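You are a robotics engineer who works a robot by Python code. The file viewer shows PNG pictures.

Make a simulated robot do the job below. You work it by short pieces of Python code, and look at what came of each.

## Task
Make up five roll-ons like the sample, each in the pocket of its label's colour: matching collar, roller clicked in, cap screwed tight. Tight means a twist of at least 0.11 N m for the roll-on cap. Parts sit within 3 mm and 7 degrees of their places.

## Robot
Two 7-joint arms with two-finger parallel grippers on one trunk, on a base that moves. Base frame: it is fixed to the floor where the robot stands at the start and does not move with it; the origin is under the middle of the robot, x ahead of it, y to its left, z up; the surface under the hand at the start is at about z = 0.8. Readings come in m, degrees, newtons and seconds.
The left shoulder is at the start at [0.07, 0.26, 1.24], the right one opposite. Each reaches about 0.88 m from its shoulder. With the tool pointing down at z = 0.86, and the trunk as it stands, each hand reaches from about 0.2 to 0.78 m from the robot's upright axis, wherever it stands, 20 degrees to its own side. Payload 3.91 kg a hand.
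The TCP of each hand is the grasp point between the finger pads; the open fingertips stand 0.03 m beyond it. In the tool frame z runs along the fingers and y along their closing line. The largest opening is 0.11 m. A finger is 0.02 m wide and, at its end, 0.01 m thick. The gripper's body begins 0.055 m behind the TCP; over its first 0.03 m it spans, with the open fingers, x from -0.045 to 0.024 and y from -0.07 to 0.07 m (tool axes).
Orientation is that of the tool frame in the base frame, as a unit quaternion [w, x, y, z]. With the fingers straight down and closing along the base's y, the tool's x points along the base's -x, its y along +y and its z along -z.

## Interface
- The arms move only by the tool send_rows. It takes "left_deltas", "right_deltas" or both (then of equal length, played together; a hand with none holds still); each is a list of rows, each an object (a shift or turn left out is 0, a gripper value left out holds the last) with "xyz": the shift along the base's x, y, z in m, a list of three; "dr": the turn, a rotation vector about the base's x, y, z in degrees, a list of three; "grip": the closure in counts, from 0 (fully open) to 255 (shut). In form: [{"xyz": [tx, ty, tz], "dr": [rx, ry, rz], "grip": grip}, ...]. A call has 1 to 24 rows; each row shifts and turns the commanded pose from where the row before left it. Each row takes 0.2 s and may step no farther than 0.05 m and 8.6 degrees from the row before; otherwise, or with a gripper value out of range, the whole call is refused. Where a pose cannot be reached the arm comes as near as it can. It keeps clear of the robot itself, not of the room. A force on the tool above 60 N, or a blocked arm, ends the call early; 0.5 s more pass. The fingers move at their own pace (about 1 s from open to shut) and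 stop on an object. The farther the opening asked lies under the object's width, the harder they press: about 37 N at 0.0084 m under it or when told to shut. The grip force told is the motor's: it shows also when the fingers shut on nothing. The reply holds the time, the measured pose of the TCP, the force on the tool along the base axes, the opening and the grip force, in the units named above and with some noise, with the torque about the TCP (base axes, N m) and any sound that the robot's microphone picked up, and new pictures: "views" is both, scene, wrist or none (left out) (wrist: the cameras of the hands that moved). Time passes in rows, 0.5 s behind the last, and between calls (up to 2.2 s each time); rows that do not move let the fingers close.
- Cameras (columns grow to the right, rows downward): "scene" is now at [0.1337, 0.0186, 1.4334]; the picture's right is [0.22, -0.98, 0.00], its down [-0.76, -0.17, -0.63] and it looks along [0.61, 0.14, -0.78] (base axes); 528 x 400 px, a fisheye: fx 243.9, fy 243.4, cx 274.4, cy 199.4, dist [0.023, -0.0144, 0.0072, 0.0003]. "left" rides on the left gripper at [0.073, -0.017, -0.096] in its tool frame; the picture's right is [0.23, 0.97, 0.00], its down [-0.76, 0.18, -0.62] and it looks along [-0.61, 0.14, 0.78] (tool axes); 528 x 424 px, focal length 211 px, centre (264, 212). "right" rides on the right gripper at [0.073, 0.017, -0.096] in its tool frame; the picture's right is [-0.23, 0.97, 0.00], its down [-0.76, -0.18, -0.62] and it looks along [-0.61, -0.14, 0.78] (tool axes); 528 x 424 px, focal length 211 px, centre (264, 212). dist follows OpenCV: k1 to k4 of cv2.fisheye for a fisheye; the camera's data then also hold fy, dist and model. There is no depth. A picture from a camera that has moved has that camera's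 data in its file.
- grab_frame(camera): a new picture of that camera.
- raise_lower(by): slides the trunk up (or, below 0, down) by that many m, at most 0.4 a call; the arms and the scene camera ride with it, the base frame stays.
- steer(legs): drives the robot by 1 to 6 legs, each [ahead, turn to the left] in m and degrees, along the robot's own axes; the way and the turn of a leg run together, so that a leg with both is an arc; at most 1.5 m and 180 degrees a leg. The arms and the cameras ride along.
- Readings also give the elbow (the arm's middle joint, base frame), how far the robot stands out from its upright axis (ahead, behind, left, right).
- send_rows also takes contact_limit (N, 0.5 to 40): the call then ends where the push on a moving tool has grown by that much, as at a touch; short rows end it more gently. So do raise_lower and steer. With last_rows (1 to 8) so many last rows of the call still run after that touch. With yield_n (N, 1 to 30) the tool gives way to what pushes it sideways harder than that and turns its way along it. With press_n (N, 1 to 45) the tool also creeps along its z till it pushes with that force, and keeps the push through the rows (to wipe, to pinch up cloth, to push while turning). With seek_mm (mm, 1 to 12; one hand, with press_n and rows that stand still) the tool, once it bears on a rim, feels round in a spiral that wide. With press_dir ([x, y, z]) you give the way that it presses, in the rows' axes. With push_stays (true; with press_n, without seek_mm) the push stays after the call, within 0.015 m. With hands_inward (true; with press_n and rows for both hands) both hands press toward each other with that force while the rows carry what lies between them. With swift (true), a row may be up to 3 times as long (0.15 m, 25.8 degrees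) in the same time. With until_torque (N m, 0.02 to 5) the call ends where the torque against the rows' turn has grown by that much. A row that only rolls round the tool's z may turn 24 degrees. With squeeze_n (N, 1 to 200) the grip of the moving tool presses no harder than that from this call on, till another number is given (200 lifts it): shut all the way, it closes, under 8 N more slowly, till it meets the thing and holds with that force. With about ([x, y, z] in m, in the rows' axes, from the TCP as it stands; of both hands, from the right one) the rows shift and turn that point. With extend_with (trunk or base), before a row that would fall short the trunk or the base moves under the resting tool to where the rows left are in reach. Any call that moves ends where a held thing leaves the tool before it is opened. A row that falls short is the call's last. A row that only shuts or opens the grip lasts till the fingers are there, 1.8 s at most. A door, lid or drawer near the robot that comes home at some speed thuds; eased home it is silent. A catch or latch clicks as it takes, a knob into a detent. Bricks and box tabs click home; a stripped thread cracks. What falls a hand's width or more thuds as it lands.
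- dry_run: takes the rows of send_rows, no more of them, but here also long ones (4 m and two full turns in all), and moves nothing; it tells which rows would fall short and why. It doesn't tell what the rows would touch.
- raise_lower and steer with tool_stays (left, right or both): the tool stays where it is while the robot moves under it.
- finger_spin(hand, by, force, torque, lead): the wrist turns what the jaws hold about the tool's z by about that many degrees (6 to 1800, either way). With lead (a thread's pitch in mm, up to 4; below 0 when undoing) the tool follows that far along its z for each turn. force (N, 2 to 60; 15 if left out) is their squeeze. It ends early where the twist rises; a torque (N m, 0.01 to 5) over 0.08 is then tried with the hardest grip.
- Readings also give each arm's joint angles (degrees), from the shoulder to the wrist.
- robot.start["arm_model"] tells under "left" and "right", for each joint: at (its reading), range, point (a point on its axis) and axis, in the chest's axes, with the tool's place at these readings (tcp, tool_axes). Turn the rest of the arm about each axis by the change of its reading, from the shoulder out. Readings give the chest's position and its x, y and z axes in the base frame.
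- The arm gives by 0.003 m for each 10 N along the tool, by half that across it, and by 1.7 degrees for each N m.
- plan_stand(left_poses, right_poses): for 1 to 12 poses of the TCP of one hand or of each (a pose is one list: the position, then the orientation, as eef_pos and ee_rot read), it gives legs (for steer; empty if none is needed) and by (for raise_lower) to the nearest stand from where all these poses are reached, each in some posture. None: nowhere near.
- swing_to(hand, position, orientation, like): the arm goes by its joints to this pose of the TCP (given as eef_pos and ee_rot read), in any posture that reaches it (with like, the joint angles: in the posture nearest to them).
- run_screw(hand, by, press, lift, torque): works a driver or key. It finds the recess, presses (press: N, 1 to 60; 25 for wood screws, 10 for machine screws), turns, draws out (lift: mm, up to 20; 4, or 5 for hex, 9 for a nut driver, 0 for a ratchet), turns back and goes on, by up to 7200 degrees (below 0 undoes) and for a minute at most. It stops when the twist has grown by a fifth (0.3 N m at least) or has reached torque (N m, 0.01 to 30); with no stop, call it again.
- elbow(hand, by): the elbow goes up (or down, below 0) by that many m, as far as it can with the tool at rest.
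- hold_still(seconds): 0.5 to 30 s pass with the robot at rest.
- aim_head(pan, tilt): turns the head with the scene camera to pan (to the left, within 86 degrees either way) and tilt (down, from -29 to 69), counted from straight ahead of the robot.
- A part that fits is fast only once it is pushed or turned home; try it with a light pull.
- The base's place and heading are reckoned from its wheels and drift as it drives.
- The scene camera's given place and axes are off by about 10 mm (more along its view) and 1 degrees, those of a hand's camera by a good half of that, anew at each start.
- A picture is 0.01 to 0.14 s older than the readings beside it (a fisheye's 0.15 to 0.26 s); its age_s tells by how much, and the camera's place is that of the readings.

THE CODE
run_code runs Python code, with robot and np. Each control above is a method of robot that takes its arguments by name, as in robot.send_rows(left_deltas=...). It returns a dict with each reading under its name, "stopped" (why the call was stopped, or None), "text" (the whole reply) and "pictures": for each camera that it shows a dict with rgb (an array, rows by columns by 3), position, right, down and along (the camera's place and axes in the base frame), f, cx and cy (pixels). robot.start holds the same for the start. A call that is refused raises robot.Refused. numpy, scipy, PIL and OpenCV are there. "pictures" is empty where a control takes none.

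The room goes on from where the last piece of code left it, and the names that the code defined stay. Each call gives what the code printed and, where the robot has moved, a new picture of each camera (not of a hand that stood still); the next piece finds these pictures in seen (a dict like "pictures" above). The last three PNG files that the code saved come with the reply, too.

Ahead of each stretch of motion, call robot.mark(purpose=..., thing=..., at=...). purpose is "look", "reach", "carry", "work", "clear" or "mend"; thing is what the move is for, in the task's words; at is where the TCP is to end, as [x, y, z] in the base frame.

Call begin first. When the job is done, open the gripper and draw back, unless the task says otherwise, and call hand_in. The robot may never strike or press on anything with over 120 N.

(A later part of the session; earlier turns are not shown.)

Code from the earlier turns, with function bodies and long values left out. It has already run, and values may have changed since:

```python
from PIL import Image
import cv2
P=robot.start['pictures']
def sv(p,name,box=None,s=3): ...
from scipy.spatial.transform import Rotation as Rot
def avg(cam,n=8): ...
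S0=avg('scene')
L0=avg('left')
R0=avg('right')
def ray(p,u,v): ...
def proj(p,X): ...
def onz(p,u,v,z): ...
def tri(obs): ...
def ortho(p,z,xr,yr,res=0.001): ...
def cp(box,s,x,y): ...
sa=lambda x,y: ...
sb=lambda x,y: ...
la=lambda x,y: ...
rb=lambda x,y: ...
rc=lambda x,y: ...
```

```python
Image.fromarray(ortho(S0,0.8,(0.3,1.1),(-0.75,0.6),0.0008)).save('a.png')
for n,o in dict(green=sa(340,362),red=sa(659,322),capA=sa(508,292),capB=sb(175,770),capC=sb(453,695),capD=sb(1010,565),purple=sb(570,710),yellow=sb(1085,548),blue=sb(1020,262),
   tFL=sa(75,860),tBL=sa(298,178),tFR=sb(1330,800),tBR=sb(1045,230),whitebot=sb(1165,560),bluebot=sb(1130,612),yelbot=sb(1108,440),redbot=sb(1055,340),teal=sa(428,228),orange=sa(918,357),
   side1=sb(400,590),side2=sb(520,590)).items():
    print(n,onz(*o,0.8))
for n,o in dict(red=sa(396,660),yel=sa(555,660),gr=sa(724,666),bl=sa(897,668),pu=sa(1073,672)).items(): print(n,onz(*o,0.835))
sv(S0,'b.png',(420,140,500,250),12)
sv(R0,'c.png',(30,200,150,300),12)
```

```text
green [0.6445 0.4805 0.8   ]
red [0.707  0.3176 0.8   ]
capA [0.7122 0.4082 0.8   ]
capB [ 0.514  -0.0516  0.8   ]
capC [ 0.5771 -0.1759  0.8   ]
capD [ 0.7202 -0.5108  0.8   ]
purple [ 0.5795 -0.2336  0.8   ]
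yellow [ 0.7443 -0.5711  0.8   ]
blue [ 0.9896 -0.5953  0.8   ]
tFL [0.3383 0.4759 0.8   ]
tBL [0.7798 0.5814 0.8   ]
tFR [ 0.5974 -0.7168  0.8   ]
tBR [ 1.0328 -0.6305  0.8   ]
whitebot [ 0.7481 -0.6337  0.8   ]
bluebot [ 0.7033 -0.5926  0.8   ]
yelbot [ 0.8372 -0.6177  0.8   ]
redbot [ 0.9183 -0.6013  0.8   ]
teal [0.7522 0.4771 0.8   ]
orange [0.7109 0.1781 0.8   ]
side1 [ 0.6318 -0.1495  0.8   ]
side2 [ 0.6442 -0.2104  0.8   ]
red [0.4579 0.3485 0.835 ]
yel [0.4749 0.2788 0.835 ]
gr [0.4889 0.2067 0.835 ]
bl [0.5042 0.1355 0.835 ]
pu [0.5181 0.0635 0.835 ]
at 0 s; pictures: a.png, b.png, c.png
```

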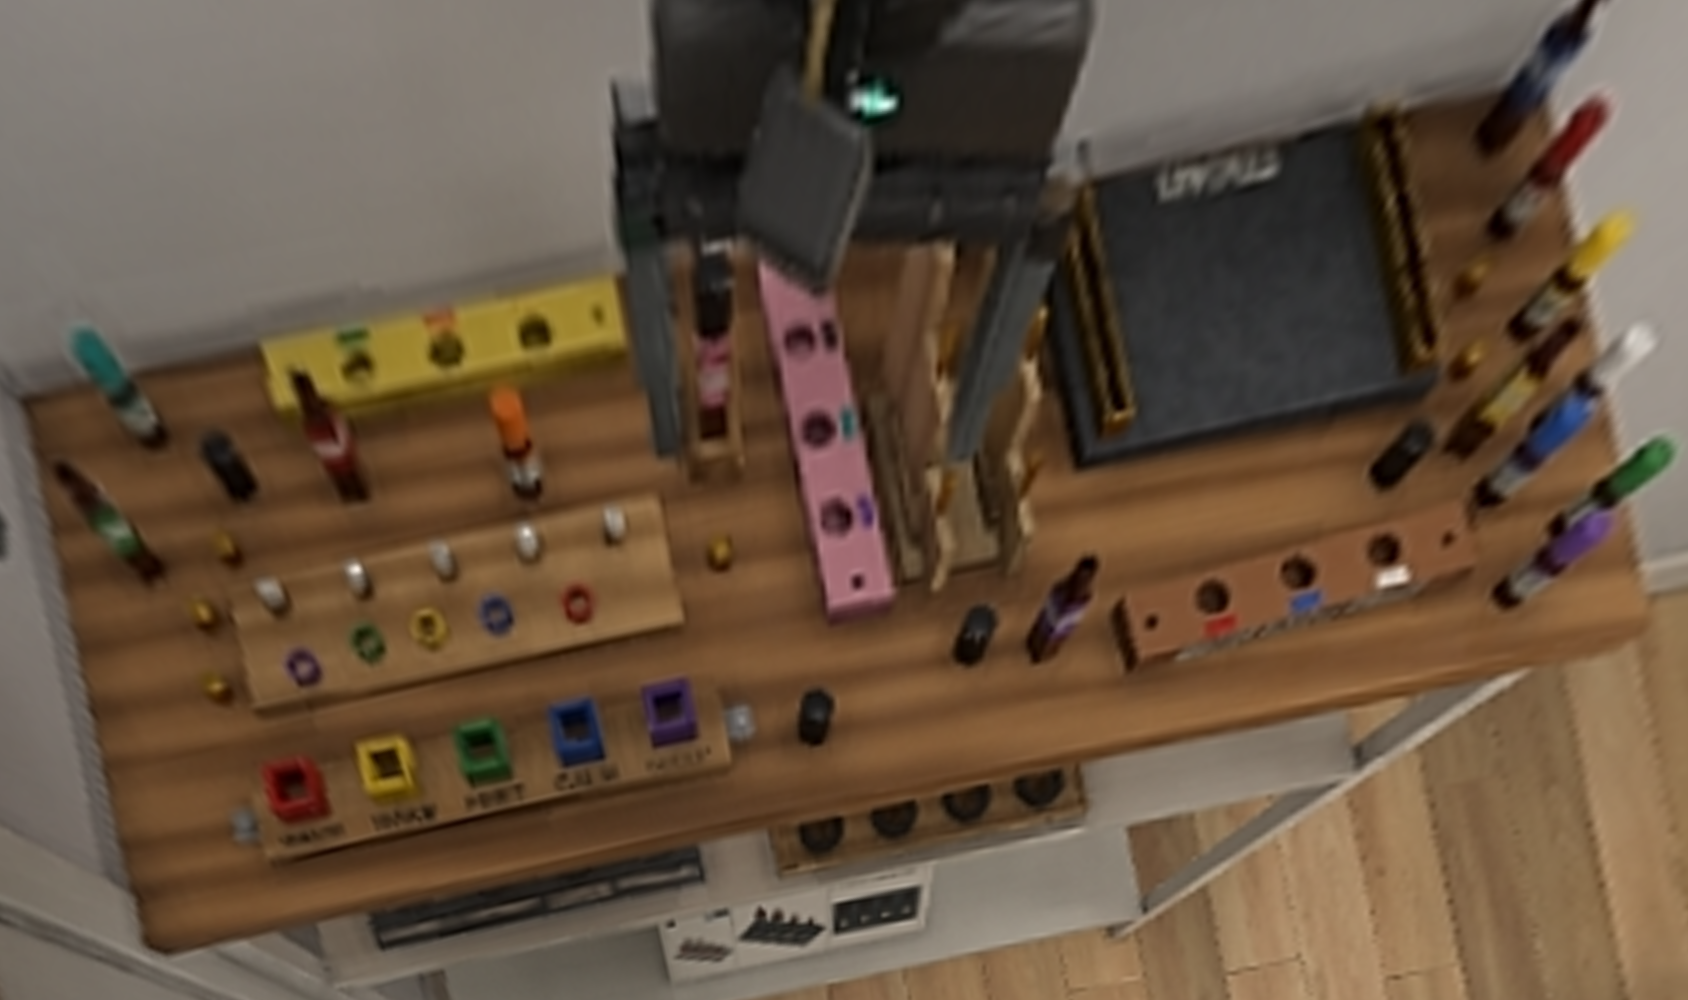

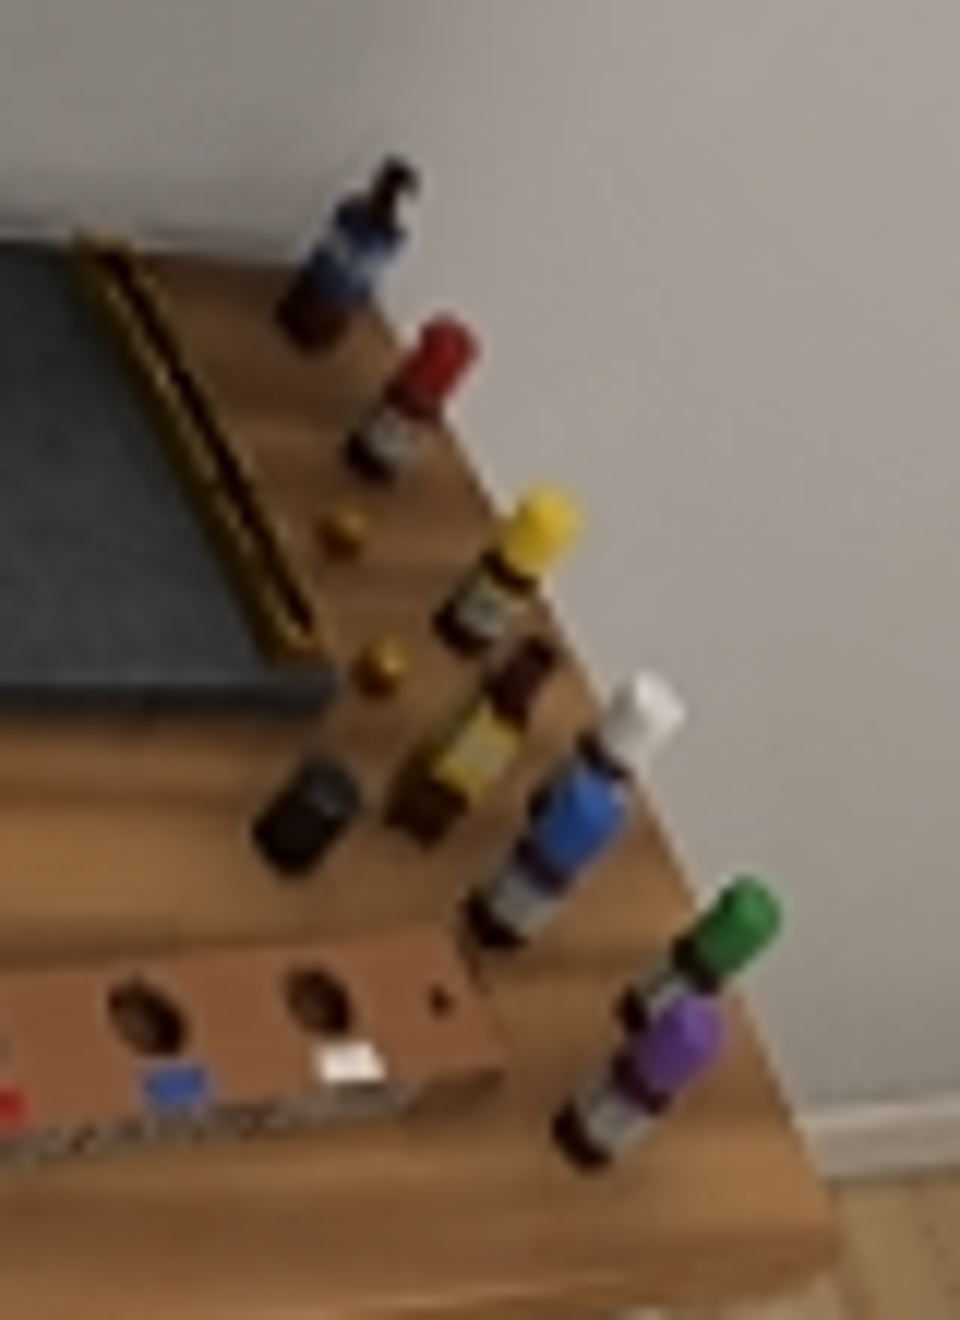

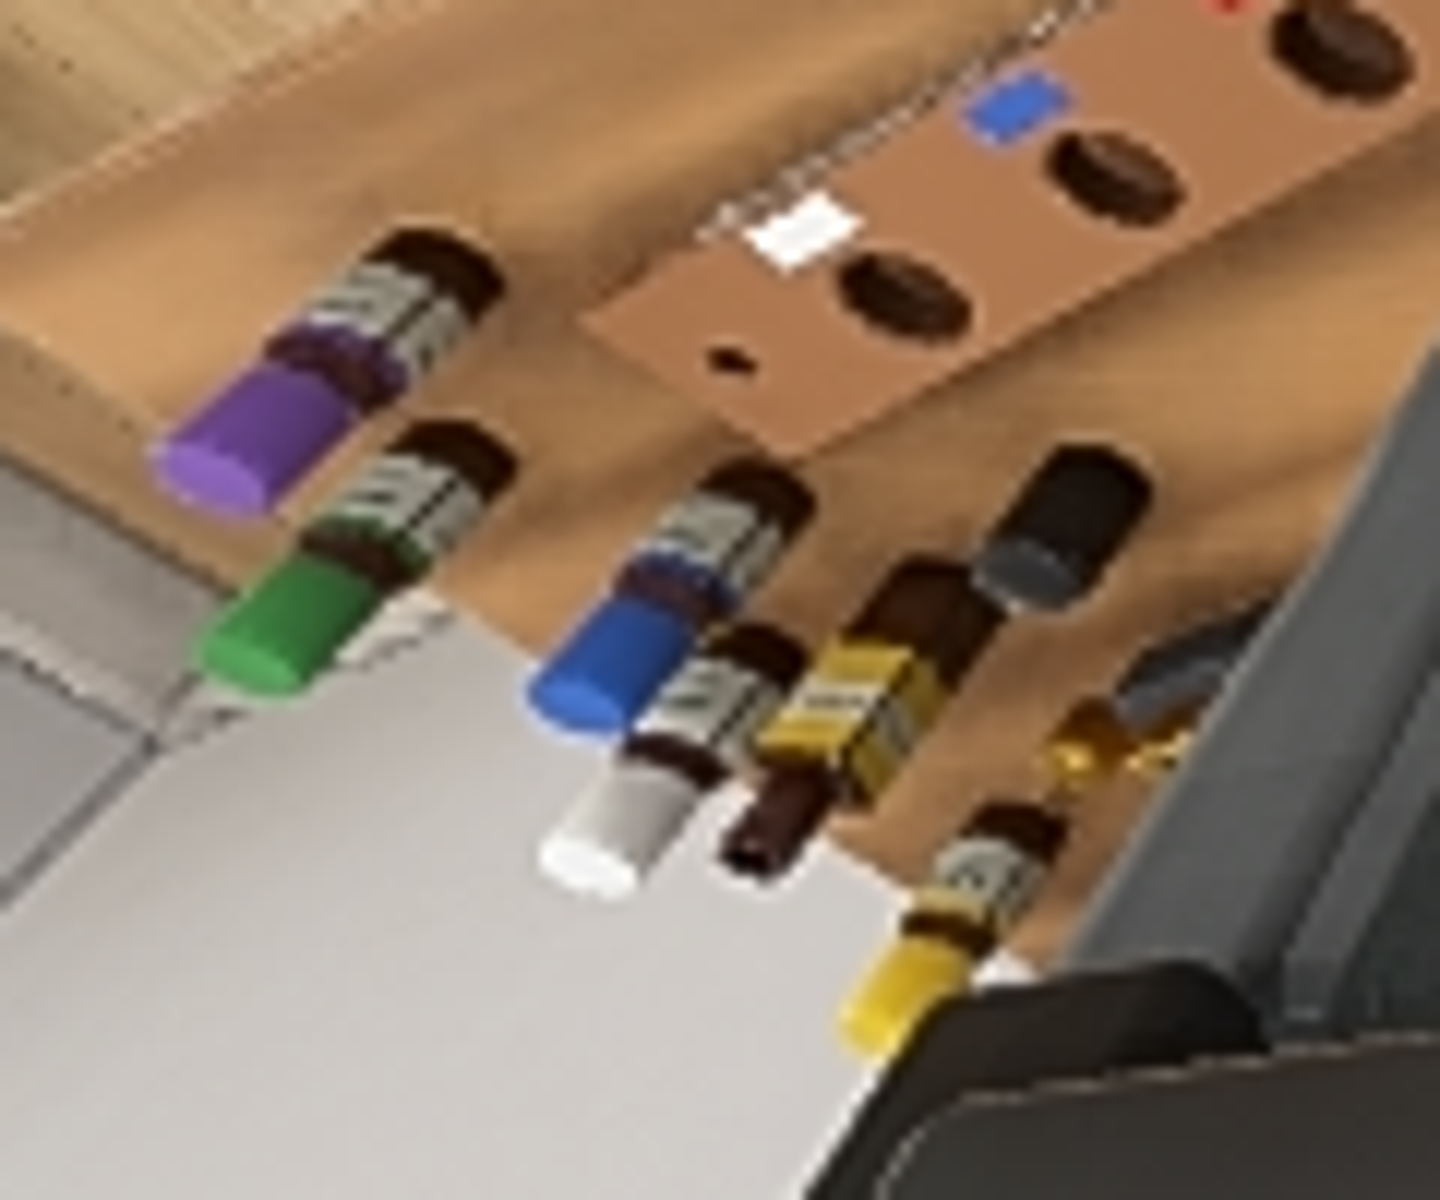

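```python
sv(L0,'a.png',(230,0,430,300),5)
sv(S0,'b.png',(100,60,220,300),6)
for i in range(4):
    f=robot.grab_frame(camera='left'); p=f['pictures']['left']; print(p['position'],p['right'],p['down'],p['along'])
print(f.keys())
am=robot.start['arm_model']
def fk(hand,q,chest=None):
    m=am[hand]; T=np.eye(4); pts=[]
    for a0,a,pt,ax in zip(m['at'],q,m['point'],m['axis']):
        pt=np.array(pt);ax=np.array(ax);ax=ax/np.linalg.norm(ax)
        pts.append(T[:3,:3]@pt+T[:3,3])
        Rm=Rot.from_rotvec(ax*np.radians(a-a0)).as_matrix(); M=np.eye(4);M[:3,:3]=Rm;M[:3,3]=pt-Rm@pt
        T=T@M
    return T[:3,:3]@np.array(m['tcp'])+T[:3,3],T[:3,:3]@np.array(m['tool_axes']).T,np.array(pts)
print(fk('left',am['left']['at']))
print(robot.plan_stand(right_poses=[[0.99,-0.595,0.88,0,0,1,0],[0.744,-0.571,0.88,0,0,1,0],[0.475,0.279,0.9,0,0,1,0],[0.504,0.135,0.9,0,0,1,0]]))
```

```text
[0.389  0.4159 1.1615] [-0.228   0.9737  0.0012] [0.7617 0.1775 0.6231] [ 0.6064  0.143  -0.7822]
[0.389  0.4159 1.1615] [-0.228   0.9737  0.0012] [0.7617 0.1775 0.6231] [ 0.6064  0.143  -0.7822]
[0.389  0.4159 1.1615] [-0.228   0.9737  0.0012] [0.7617 0.1775 0.6231] [ 0.6064  0.143  -0.7822]
[0.389  0.4159 1.1615] [-0.228   0.9737  0.0012] [0.7617 0.1775 0.6231] [ 0.6064  0.143  -0.7822]
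dict_keys(['stopped', 'text', 'taken', 'pictures'])
(array([ 0.4619,  0.4324, -0.1738]), array([[-1.    ,  0.0002,  0.0002],
       [ 0.0002,  1.    ,  0.0001],
       [-0.0002,  0.0001, -1.    ]]), array([[ 0.0698,  0.1877,  0.0001],
       [ 0.0698,  0.26  ,  0.0001],
       [ 0.1652,  0.2387,  0.0578],
       [ 0.3993,  0.2164,  0.1835],
       [ 0.4341,  0.4276,  0.0885],
       [ 0.4618,  0.4324,  0.0162],
       [ 0.4618,  0.4324, -0.0388]]))
{'stopped': None, 'text': 'legs: [[0.0, -56.3], [0.2704, 0.0], [0.0, 116.3]]\nby: -0.2', 'legs': [[0.0, -56.3], [0.2704, 0.0], [0.0, 116.3]], 'by': -0.2, 'pictures': {}}
at 0 s; pictures: scene, a.png, b.png
```

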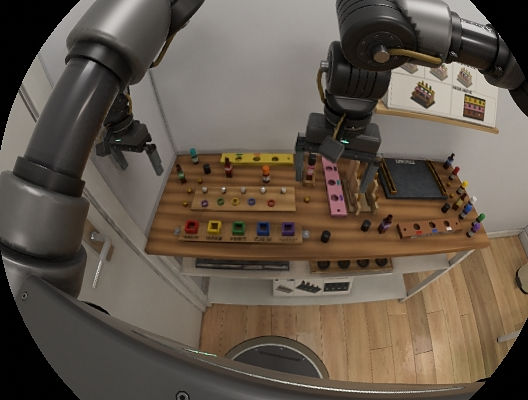

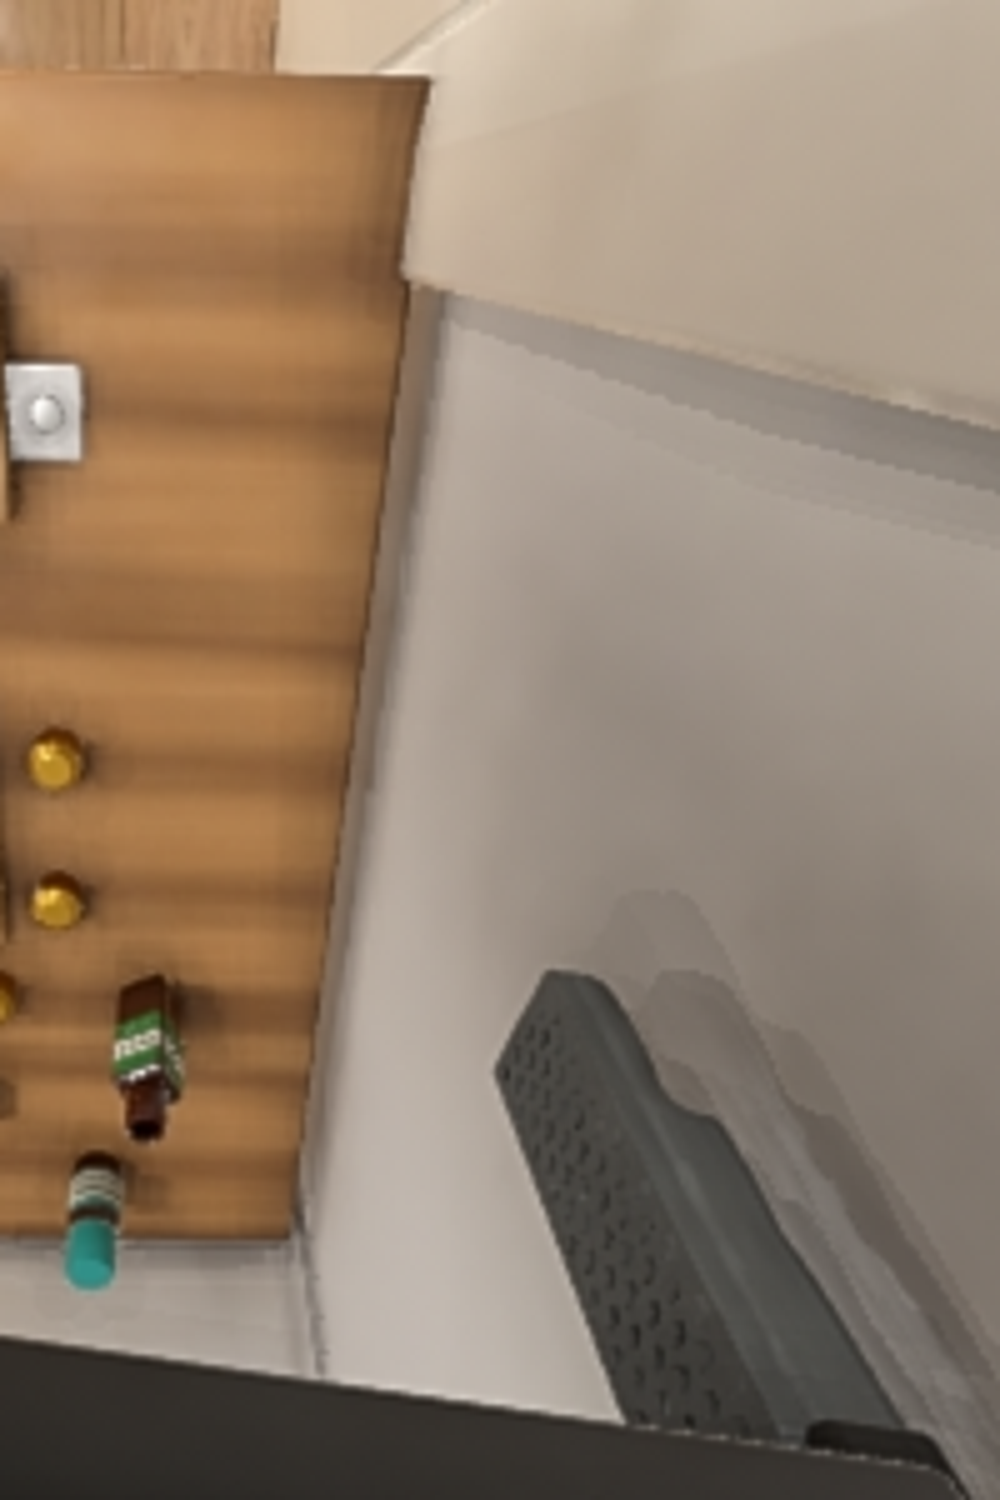

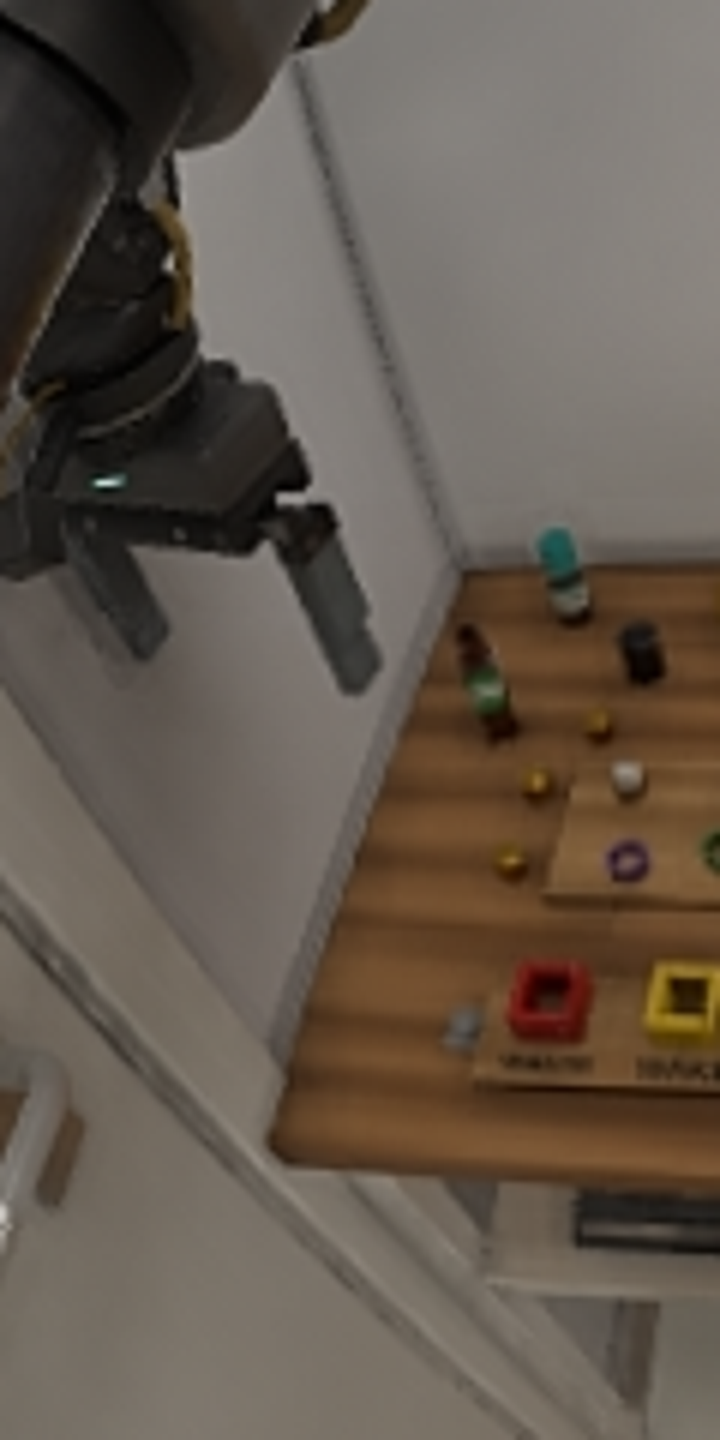

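```python
from PIL import ImageDraw
def zoom(p,c,h,s=10,pts=None,lines=None,gam=1.0,grid=True):
    if len(c)==3: c=proj(p,c)
    if np.isscalar(h): h=(h,h)
    x0=int(round(c[0]-h[0]));y0=int(round(c[1]-h[1]))
    a=p['rgb'] if gam==1 else (255*(p['rgb']/255.)**gam).astype(np.uint8)
    im=Image.fromarray(a).crop((x0,y0,x0+2*h[0],y0+2*h[1])).resize((2*h[0]*s,2*h[1]*s),Image.BICUBIC)
    d=ImageDraw.Draw(im); T=lambda uv:(np.asarray(uv)-[x0,y0]+.5)*s-.5
    if grid:
        for x in range((x0//10+1)*10,x0+2*h[0],10):
            X=T([x,0])[0]; d.line([X,0,X,8],fill='cyan'); d.text((X+2,8),str(x),fill='cyan')
        for y in range((y0//10+1)*10,y0+2*h[1],10):
            Y=T([0,y])[1]; d.line([0,Y,8,Y],fill='cyan'); d.text((10,Y-5),str(y),fill='cyan')
    for L in lines or []:
        uv=T(proj(p,np.array(L))); d.line([tuple(q) for q in uv],fill=(0,255,0),width=1)
    if pts is not None:
        for q in pts:
            q=T(proj(p,q) if len(q)==3 else q); d.ellipse([q[0]-1.5,q[1]-1.5,q[0]+1.5,q[1]+1.5],fill=(0,255,0))
    im.info['o']=(x0,y0,s)
    return im
def sheet(ims,name,cols=None):
    cols=cols or len(ims); w=max(i.width for i in ims);h=max(i.height for i in ims); rows=-(-len(ims)//cols)
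    o=Image.new('RGB',(w*cols,h*rows))
    for k,i in enumerate(ims): o.paste(i,(k%cols*w,k//cols*h))
    o.save(name); print(name,w,h,[i.info.get('o') for i in ims])
def circ(c,r,n=40):
    t=np.linspace(0,2*np.pi,n); return np.array(c)+r*np.stack([np.cos(t),np.sin(t),0*t],1)
def sq(c,w,yaw):
    t=np.radians(yaw+45+90*np.arange(5)); return np.array(c)+w/np.sqrt(2)*np.stack([np.cos(t),np.sin(t),0*t],1)
sheet([zoom(L0,(260,211),22,16,gam=.6),zoom(L0,(176,222),22,16,gam=.6),zoom(R0,(438,186),22,16,gam=.6),zoom(R0,(182,187),22,16,gam=.6)],'a.png',2)
sheet([zoom(L0,(25,220),(30,40),14,gam=.7),zoom(R0,(310,232),(30,40),14,gam=.7)],'b.png')
```

```text
a.png 704 704 [(238, 189, 16), (154, 200, 16), (416, 164, 16), (160, 165, 16)]
b.png 840 1120 [(-5, 180, 14), (280, 192, 14)]
at 0 s; pictures: a.png, b.png
```

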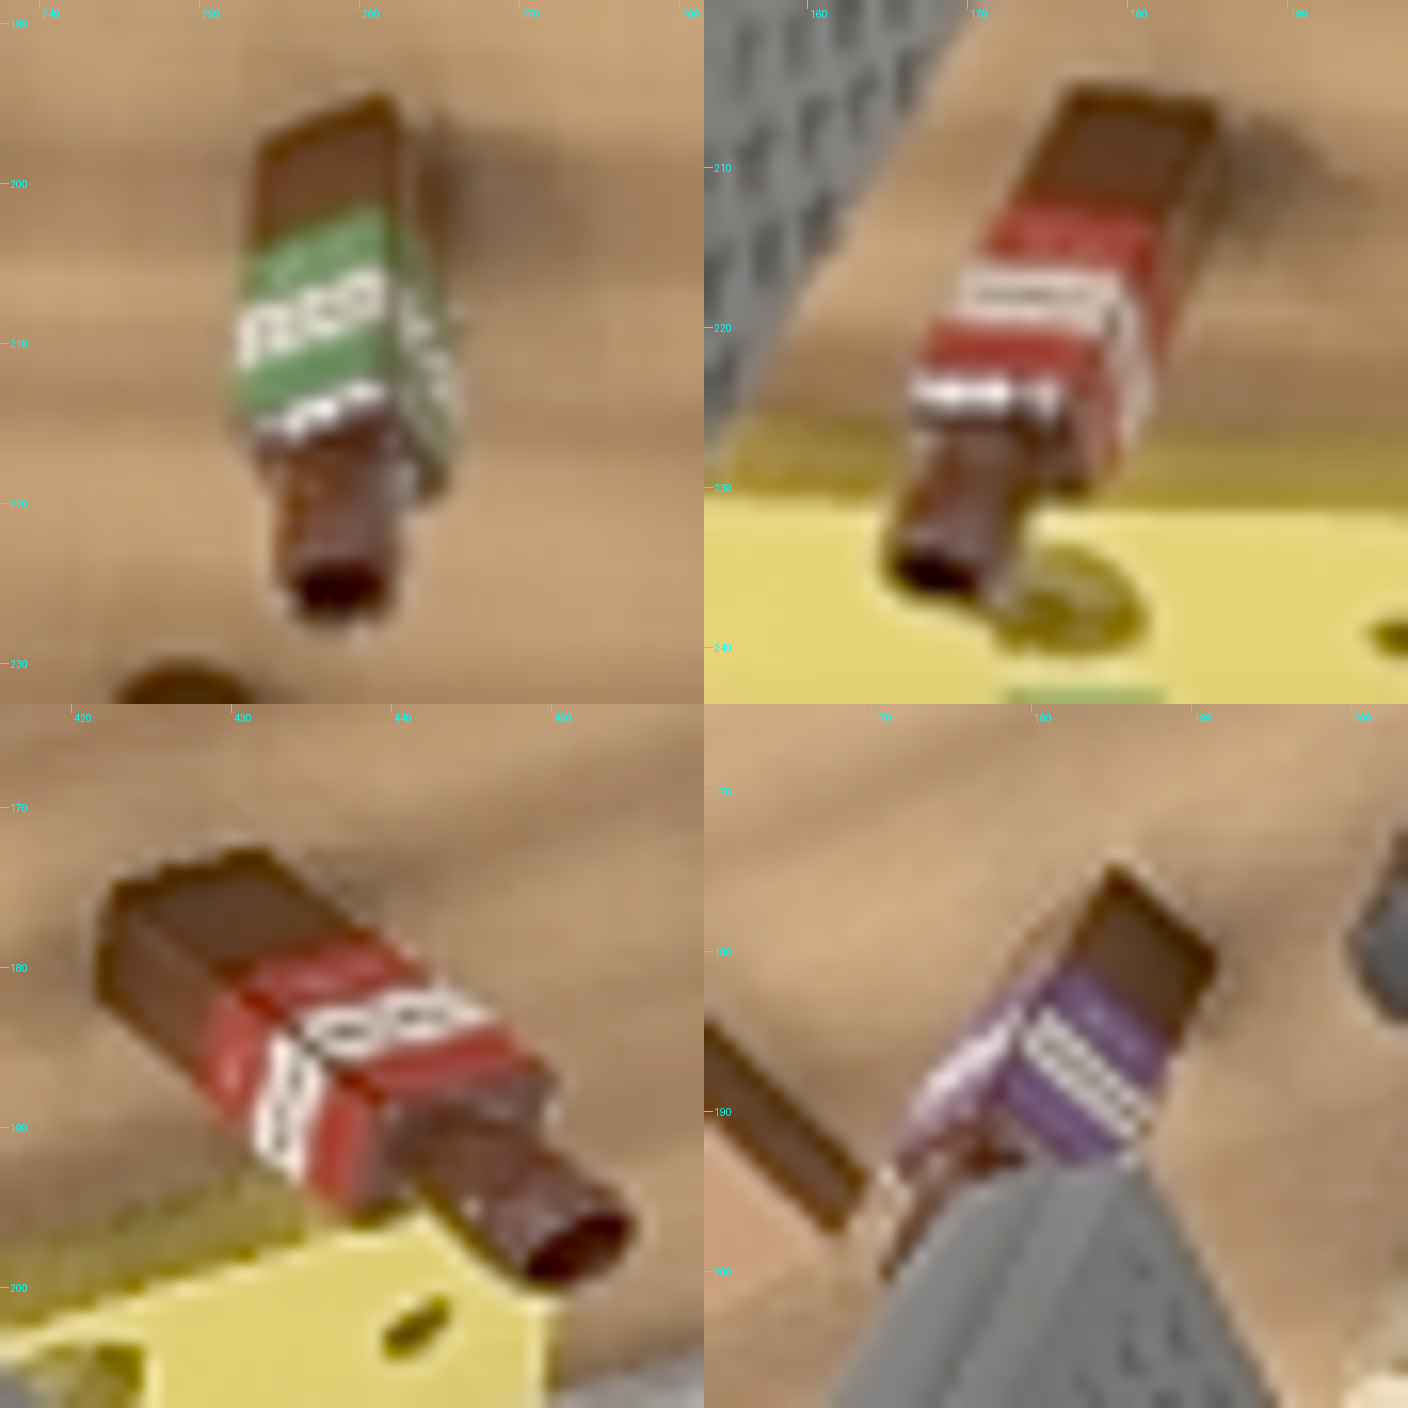

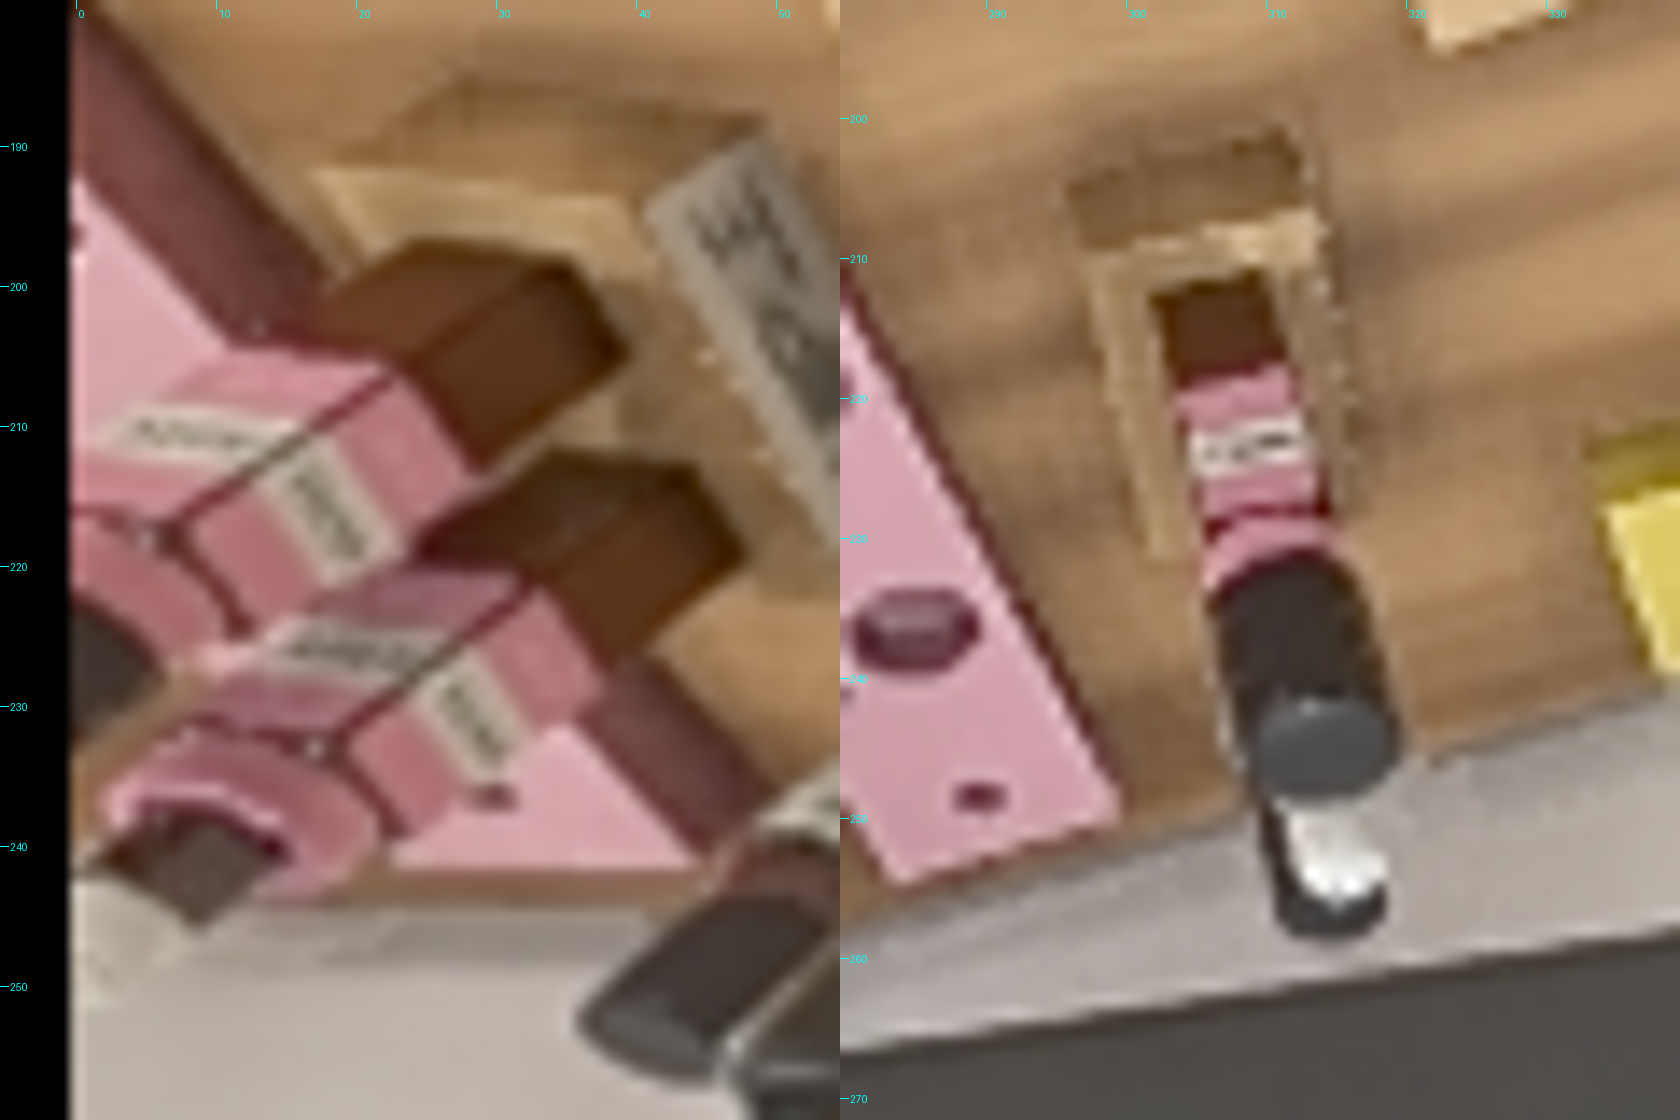

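```python
def zp(o,x,y,ox=0,oy=0): return (o[0]+(x-ox+.5)/o[2]-.5,o[1]+(y-oy+.5)/o[2]-.5)
def edge(p,a,b,z):
    A=onz(p,*a,z);B=onz(p,*b,z);d=B-A; n=np.array([d[1],-d[0],0]);n/=np.linalg.norm(n)
    if n@(A-p['position'])<0:n=-n
    w=np.linalg.norm(d); return (A+B)/2+n*w/2,w,np.degrees(np.arctan2(n[1],n[0]))
o=(238,189,16);print('green',edge(L0,zp(o,252,140),zp(o,392,88),.8),edge(L0,zp(o,238,312),zp(o,388,265),.845), onz(L0,*zp(o,338,595),.883))
o=(154,200,16);print('red',edge(L0,zp(o,1065,85,704),zp(o,1222,92,704),.8), onz(L0,*zp(o,945,568,704),.883))
o=(416,164,16);print('red',edge(R0,zp(o,105,890,0,704),zp(o,265,845,0,704),.8), onz(R0,*zp(o,578,1245,0,704),.883))
o=(160,165,16);print('purple',edge(R0,zp(o,1112,860,704,704),zp(o,1222,958,704,704),.8))
def Rt(yaw,tilt=0):
    return Rot.from_euler('z',yaw,degrees=True)*Rot.from_euler('y',-tilt,degrees=True)*Rot.from_quat([0,1,0,0])
def qR(q): return Rot.from_quat([q[1],q[2],q[3],q[0]])
def Rq(R): q=R.as_quat(); return [q[3],q[0],q[1],q[2]]
st=robot.start
def dry(hand,poses,p0=None,R0_=None):
    p=np.array(st[hand+'_eef_pos']);R=qR(st[hand+'_ee_rot']);rows=[]
    for pp,RR in poses:
        rows.append(dict(xyz=list(map(float,np.array(pp)-p)),dr=list(map(float,np.degrees((RR*R.inv()).as_rotvec())))));p=np.array(pp);R=RR
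    return robot.dry_run(**{hand+'_deltas':rows})['text']
print(dry('left',[([.6,.33,1.0],Rt(8)),([.70,.308,.95],Rt(12)),([.70,.308,.87],Rt(12)),([.70,.308,.95],Rt(12)),([.458,.348,.95],Rt(12.5)),([.458,.348,.88],Rt(12.5))]))
print(dry('right',[([.55,-.22,1.0],Rt(-30)),([.58,-.23,.87],Rt(-30)),([.58,-.23,.97],Rt(-30)),([.518,.063,.97],Rt(12.5)),([.518,.063,.88],Rt(12.5))]))
```

```text
green (array([0.6382, 0.4654, 0.8   ]), np.float64(0.0198979874281108), np.float64(37.05884777258104)) (array([0.6325, 0.4635, 0.845 ]), np.float64(0.019041322820759606), np.float64(34.40955211491457)) [0.6374 0.4647 0.883 ]
red (array([0.7012, 0.3071, 0.8   ]), np.float64(0.02065971264148671), np.float64(9.90306246903739)) [0.6978 0.3077 0.883 ]
red (array([0.6978, 0.3038, 0.8   ]), np.float64(0.0202990557654433), np.float64(7.129272700309494)) [0.6946 0.302  0.883 ]
purple (array([ 0.5786, -0.2305,  0.8   ]), np.float64(0.019769790974069543), np.float64(-65.57399709509396))
left hand would fall short: row 1, 2, 3, 4, 5, 6 (row 1: joint 3, 7 at its end (1 is at the shoulder); short by 0.128 m and 6.0 degrees; another posture of the arm reaches the last pose; with extend_with the robot looks for a place from which the rows are in reach)
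right hand would fall short: row 5 (row 5: the arm would meet the robot's body; short by 0.061 m and 0.0 degrees; another posture of the arm reaches the last pose; with extend_with the robot looks for a place from which the rows are in reach)
at 0 s; pictures: scene
```

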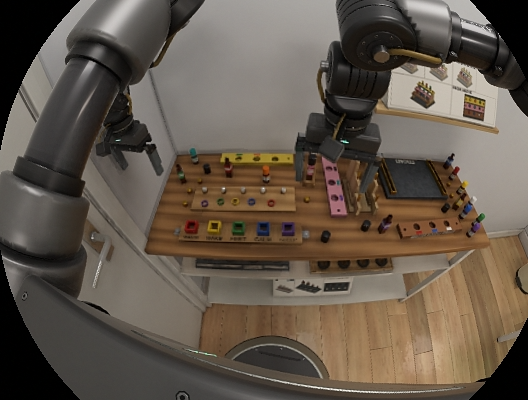

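```python
from scipy.optimize import least_squares
CH=np.array([0.0003,-0.0001,1.2398])
TH=np.radians(12.5)
def uv(X): X=np.asarray(X); return np.stack([X[...,0]*np.cos(TH)+X[...,1]*np.sin(TH),-X[...,0]*np.sin(TH)+X[...,1]*np.cos(TH)],-1)
def xy(u,v,z): return np.array([u*np.cos(TH)-v*np.sin(TH),u*np.sin(TH)+v*np.cos(TH),z])
def rod(ax,a):
    K=np.array([[0,-ax[2],ax[1]],[ax[2],0,-ax[0]],[-ax[1],ax[0],0]]); return np.eye(3)+np.sin(a)*K+(1-np.cos(a))*K@K
AM={h:dict(at=np.array(m['at']),pt=np.array(m['point']),ax=np.array(m['axis'])/np.linalg.norm(m['axis'],axis=1)[:,None],tcp=np.array(m['tcp']),R=np.array(m['tool_axes']).T,rg=np.array(m['range'])) for h,m in am.items()}
def fkj(h,q):
    m=AM[h];R=np.eye(3);t=np.zeros(3);pts=[];axs=[]
    for i in range(7):
        pts.append(R@m['pt'][i]+t);axs.append(R@m['ax'][i])
        M=rod(m['ax'][i],np.radians(q[i]-m['at'][i])); t=t+R@(m['pt'][i]-M@m['pt'][i]);R=R@M
    p=R@m['tcp']+t;pts=np.array(pts);axs=np.array(axs)
    return p,R@m['R'],pts,np.vstack([np.cross(axs,p-pts).T,axs.T])
def ik(h,p,R,q0,it=60):
    q=np.array(q0,float);rg=AM[h]['rg'];Rm=R.as_matrix();W=np.array([1,1,1,.3,.3,.3])
    for _ in range(it):
        pp,RR,pts,J=fkj(h,q);e=np.r_[p-pp,Rot.from_matrix(Rm@RR.T).as_rotvec()]*W
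        if np.linalg.norm(e)<2e-4:return q,pts
        J=J*W[:,None];dq=J.T@np.linalg.solve(J@J.T+1e-4*np.eye(6),e)
        lim=((q<=rg[:,0]+1e-6)&(dq<0))|((q>=rg[:,1]-1e-6)&(dq>0))
        if lim.any(): J[:,lim]=0;dq=J.T@np.linalg.solve(J@J.T+1e-4*np.eye(6),e)
        dq=np.degrees(dq);dq*=min(1,25/np.abs(dq).max());q=np.clip(q+dq,rg[:,0],rg[:,1])
    return None,None
rng=np.random.default_rng(0)
def sols(h,p,R,n=40,ch=None):
    ch=CH if ch is None else ch
    out=[];rg=AM[h]['rg']
    for _ in range(n):
        q,pts=ik(h,np.array(p)-ch,R,rng.uniform(rg[:,0],rg[:,1]),40)
        if q is not None: out.append((q,pts[3]+ch))
    out.sort(key=lambda s:s[0][2]);return out
for nm,p,y in [('redb',[.70,.307,.86],9),('redp',[.458,.348,.88],12.5),('greenb',[.638,.465,.86],35),('greenb',[.638,.465,.86],-55),('greenb',[.638,.465,.86],125)]:
    print(nm,y)
    for q,e in sols('left',p,Rt(y),60)[::2]: print('  ',np.round(q),np.round(e,2),round(uv(e)[1],2))
```

```text
redb 9
   [  86.    6. -147.   27.  -50.   46.  140.] [0.45 0.28 1.19] 0.18
   [  82.    3. -146.   17.  -56.   49.  133.] [0.44 0.27 1.16] 0.16
   [  83.    4. -146.   19.  -55.   48.  133.] [0.44 0.27 1.17] 0.17
   [  83.    4. -146.   20.  -55.   48.  134.] [0.44 0.27 1.17] 0.17
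   [ 57.   1.  -3.  37.  37. -95. -27.] [0.4  0.26 1.06] 0.17
   [ 53.   3.   1.  45.   8. -98.  -2.] [0.39 0.28 1.04] 0.19
   [  85.    3.  147.   25.   52.   46. -128.] [0.44 0.3  1.18] 0.19
   [  83.    5.  147.   18.   55.   48. -124.] [0.44 0.31 1.17] 0.21
   [  83.    5.  147.   18.   55.   48. -124.] [0.44 0.31 1.17] 0.21
redp 12.5
   [ 109.   39. -145.  112.  -45.   -1.  168.] [0.37 0.49 1.31] 0.4
   [ 78.  51. -92. 109. -82. -11. 160.] [0.32 0.54 1.18] 0.45
   [ 76.  51. -89. 109. -83. -11. 159.] [0.32 0.54 1.18] 0.45
   [  94.  -23.  117.  111.   64.   -6. -164.] [0.43 0.14 1.25] 0.04
   [  95.  -22.  119.  111.   63.   -5. -164.] [0.43 0.14 1.26] 0.05
   [  97.  -21.  122.  111.   60.   -4. -165.] [0.43 0.15 1.27] 0.05
   [ 107.  -12.  142.  113.   40.   -1. -170.] [0.43 0.2  1.33] 0.1
greenb 35
   [  90.   30. -135.   45.  -55.   30.  150.] [0.41 0.43 1.22] 0.33
   [  83.   29. -111.   33.  -71.   17.  132.] [0.41 0.42 1.19] 0.32
   [ 79.  27. -95.  21. -78.   5. 120.] [0.42 0.4  1.17] 0.3
   [ 79.  25. -88.  14. -79.   0. 114.] [0.42 0.39 1.17] 0.29
   [ 79.  24. -88.  11. -79.   1. 113.] [0.42 0.38 1.17] 0.28
   [  49.   15.   -0.   49.   48. -103.  -23.] [0.37 0.36 1.03] 0.27
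   [  46.   15.    6.   56.   23. -104.   -3.] [0.35 0.36 1.01] 0.28
   [  45.   15.   11.   58.   11. -105.    7.] [0.35 0.36 1.  ] 0.28
   [  47.   15.   24.   54.  -33. -104.   41.] [0.36 0.37 1.01] 0.28
   [  50.   16.   26.   47.  -52. -103.   58.] [0.36 0.38 1.03] 0.29
   [ 81.  12. 103.  23.  77.   7. -91.] [0.43 0.37 1.17] 0.27
   [ 79.  20. 110.   4.  78.  15. -82.] [0.41 0.42 1.16] 0.32
   [  89.   10.  132.   44.   58.   28. -117.] [0.44 0.35 1.21] 0.25
greenb -55
   [  93.   29. -145.   50.  -46.   34.   69.] [0.41 0.43 1.23] 0.33
   [  91.   29. -137.   46.  -53.   31.   62.] [0.41 0.43 1.22] 0.33
   [  89.   30. -130.   43.  -59.   27.   56.] [0.41 0.43 1.21] 0.33
   [ 79.  26. -92.  18. -79.   3.  27.] [0.42 0.4  1.17] 0.3
   [ 79.  24. -88.  11. -79.   1.  23.] [0.42 0.38 1.17] 0.28
   [ 72.  27. -36.  12. -79. -47.   7.] [0.4  0.42 1.16] 0.32
   [  57.   12.    2.   34.   70.  -96. -136.] [0.4  0.34 1.07] 0.25
   [  64.   10.   16.   24.   77.  -80. -147.] [0.42 0.33 1.1 ] 0.23
   [  77.   13.   61.    7.   79.  -33. -158.] [0.43 0.37 1.17] 0.27
   [ 83.  11. 111.  29.  74.  13. 172.] [0.43 0.36 1.18] 0.26
   [ 83.  11. 111.  29.  74.  13. 172.] [0.43 0.36 1.18] 0.26
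   [ 83.  11. 111.  29.  74.  13. 172.] [0.43 0.36 1.18] 0.26
   [ 83.  11. 111.  29.  74.  13. 172.] [0.43 0.36 1.18] 0.26
   [ 85.  10. 119.  35.  69.  19. 165.] [0.43 0.35 1.19] 0.25
   [ 91.  10. 137.  46.  53.  31. 148.] [0.44 0.35 1.22] 0.25
   [ 94.  12. 147.  51.  41.  35. 137.] [0.44 0.35 1.24] 0.25
   [ 94.  12. 147.  52.  41.  35. 137.] [0.44 0.35 1.24] 0.25
greenb 125
   [  94.   28. -147.   50.  -44.   34. -109.] [0.41 0.42 1.24] 0.32
   [  94.   28. -147.   50.  -44.   34. -109.] [0.41 0.42 1.24] 0.32
   [  91.   29. -137.   47.  -53.   31. -117.] [0.41 0.43 1.22] 0.33
   [  90.   30. -135.   45.  -55.   30. -119.] [0.41 0.43 1.22] 0.33
   [  81.   28. -103.   27.  -75.   12. -143.] [0.41 0.41 1.18] 0.31
   [  80.   27.  -96.   22.  -77.    7. -149.] [0.41 0.4  1.17] 0.31
   [  79.   26.  -93.   19.  -78.    4. -151.] [0.42 0.4  1.17] 0.3
   [  79.   25.  -90.   16.  -79.    2. -154.] [0.42 0.39 1.17] 0.29
   [  76.   24.  -55.    5.  -78.  -30. -172.] [0.42 0.39 1.17] 0.29
   [  73.   27.  -41.   11.  -79.  -42. -172.] [0.41 0.41 1.16] 0.31
   [ 55.  13.  -0.  38.  66. -99.  49.] [0.39 0.35 1.06] 0.25
   [  46.   15.    4.   55.   29. -104.   82.] [0.36 0.36 1.01] 0.27
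   [ 60.  11.   6.  30.  73. -91.  40.] [0.41 0.34 1.08] 0.24
   [  45.   15.   10.   57.   11. -105.   97.] [0.35 0.36 1.  ] 0.28
   [  45.   14.   14.   58.   -1. -105.  106.] [0.35 0.36 1.  ] 0.28
   [  47.   14.   23.   55.  -29. -104.  128.] [0.35 0.37 1.01] 0.28
   [  53.   19.   25.   40.  -62. -100.  158.] [0.37 0.39 1.05] 0.3
   [  51.   17.   26.   45.  -55. -102.  150.] [0.37 0.38 1.04] 0.3
   [80. 14. 97. 16. 79.  2.  5.] [0.42 0.38 1.17] 0.28
   [ 91.  10. 138.  47.  51.  31. -33.] [0.44 0.35 1.22] 0.25
   [ 94.  12. 147.  52.  41.  35. -43.] [0.44 0.35 1.24] 0.25
at 0 s; pictures: none, as the robot has not moved
```

```python
for o in [[sb(420,455),rc(1050,520)],[sb(548,460),rc(932,565)],[sb(415,300),rc(1106,680)],[sb(540,303),rc(990,718)],[sb(458,655),rc(933,352)],[sb(183,727),rc(1168,150)],[sb(1028,530),rc(478,687)],[sb(1148,455),rc(366,802)],[sb(1215,472),rc(297,810)]]:
    print(*tri(o))
LOG=[];CMD={h:(np.array(st[h+'_eef_pos']),Rt(0)) for h in('left','right')}
CMD['left']=(np.array([0.4619,0.4324,1.0657]),Rt(0));CMD['right']=(np.array([0.456,-0.0195,1.1267]),Rt(0))
def G(op): return int(np.clip(round(255*(1-op/0.11)),0,255))
def path(h,wps,vs=0.04,vr=8.0,n=None,ease=True):
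    """wps: list of (pos,yaw or Rot); returns rows, evenly eased along the polyline with rounded corners"""
    ps=[CMD[h][0]];Rs=[CMD[h][1]]
    for p,R in wps: ps.append(np.array(p,float));Rs.append(Rt(R) if np.isscalar(R) else R)
    L=[max(np.linalg.norm(ps[i+1]-ps[i])/vs,np.degrees((Rs[i+1]*Rs[i].inv()).magnitude())/vr,1e-6) for i in range(len(wps))]
    S=np.r_[0,np.cumsum(L)]
    if n is None: n=max(1,int(np.ceil(S[-1]+(1 if ease and S[-1]>1.5 else 0))))
    w=np.ones(n)
    if ease and n>=3: w[0]=.6;w[-1]=.4
    s=np.cumsum(w)/w.sum()*S[-1]
    rows=[];p0,R0=ps[0],Rs[0]
    for x in s:
        i=min(np.searchsorted(S,x,side='right')-1,len(L)-1);a=min(1,(x-S[i])/L[i])
        p=ps[i]+(ps[i+1]-ps[i])*a;R=Rot.from_rotvec((Rs[i+1]*Rs[i].inv()).as_rotvec()*a)*Rs[i]
        rows.append(dict(xyz=[float(c) for c in p-p0],dr=[float(c) for c in np.degrees((R*R0.inv()).as_rotvec())]));p0,R0=p,R
    return rows
def dr2(h,wps):
    p,R=CMD[h];rows=[]
    for pp,RR in wps:
        RR=Rt(RR) if np.isscalar(RR) else RR
        rows.append(dict(xyz=list(map(float,np.array(pp)-p)),dr=list(map(float,np.degrees((RR*R.inv()).as_rotvec())))));p=np.array(pp);R=RR
    return robot.dry_run(**{h+'_deltas':rows})['text']
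print(dr2('left',[([.49,.37,1.04],-25),([.56,.30,1.0],-65),([.698,.306,.935],-81),([.698,.306,.87],-81),([.698,.306,.93],-81),([.458,.348,.95],-77.5),([.458,.348,.88],-77.5),([.458,.348,.96],-77.5),([.60,.135,.93],-77.5),([.60,.135,.835],-77.5),([.60,.135,.93],-77.5),([.71,.40,.93],-77.5),([.71,.40,.845],-77.5)]))
print(dr2('right',[([.52,-.12,1.03],-35),([.579,-.23,.935],-65.6),([.579,-.23,.87],-65.6),([.579,-.23,.95],-65.6),([.518,.063,.95],-77.5),([.518,.063,.88],-77.5)]))
```

```text
[ 0.6182 -0.1268  0.9074] [array([-0.9,  0.4]), array([-1.1,  1. ])]
[ 0.6489 -0.1935  0.8841] [array([-0.9,  0.7]), array([-0.9,  1.4])]
[ 0.6697 -0.1159  0.9462] [array([-0.6,  0.4]), array([-0.7,  0.9])]
[ 0.7101 -0.183   0.9202] [array([-0.6,  0.8]), array([-0.5,  1.4])]
[ 0.5663 -0.1644  0.8467] [array([ 0.2, -0.2]), array([ 0.1, -0.4])]
[ 0.5108 -0.05    0.8408] [array([ 0.6, -0. ]), array([ 0.9, -0.4])]
[ 0.7223 -0.5074  0.824 ] [array([-0.3,  0.6]), array([-0.4,  0.9])]
[ 0.7545 -0.5754  0.8667] [array([-0.3,  0.7]), array([-0.3,  1.1])]
[ 0.7634 -0.6363  0.8568] [array([-0.3,  0.9]), array([-0.4,  1.3])]
left hand would fall short: row 9, 10, 11, 12, 13 (row 9: the arm would meet the robot's body; short by 0.22 m and 0.0 degrees; another posture of the arm reaches the last pose; with extend_with the robot looks for a place from which the rows are in reach)
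every row is in reach
at 0 s; pictures: scene
```

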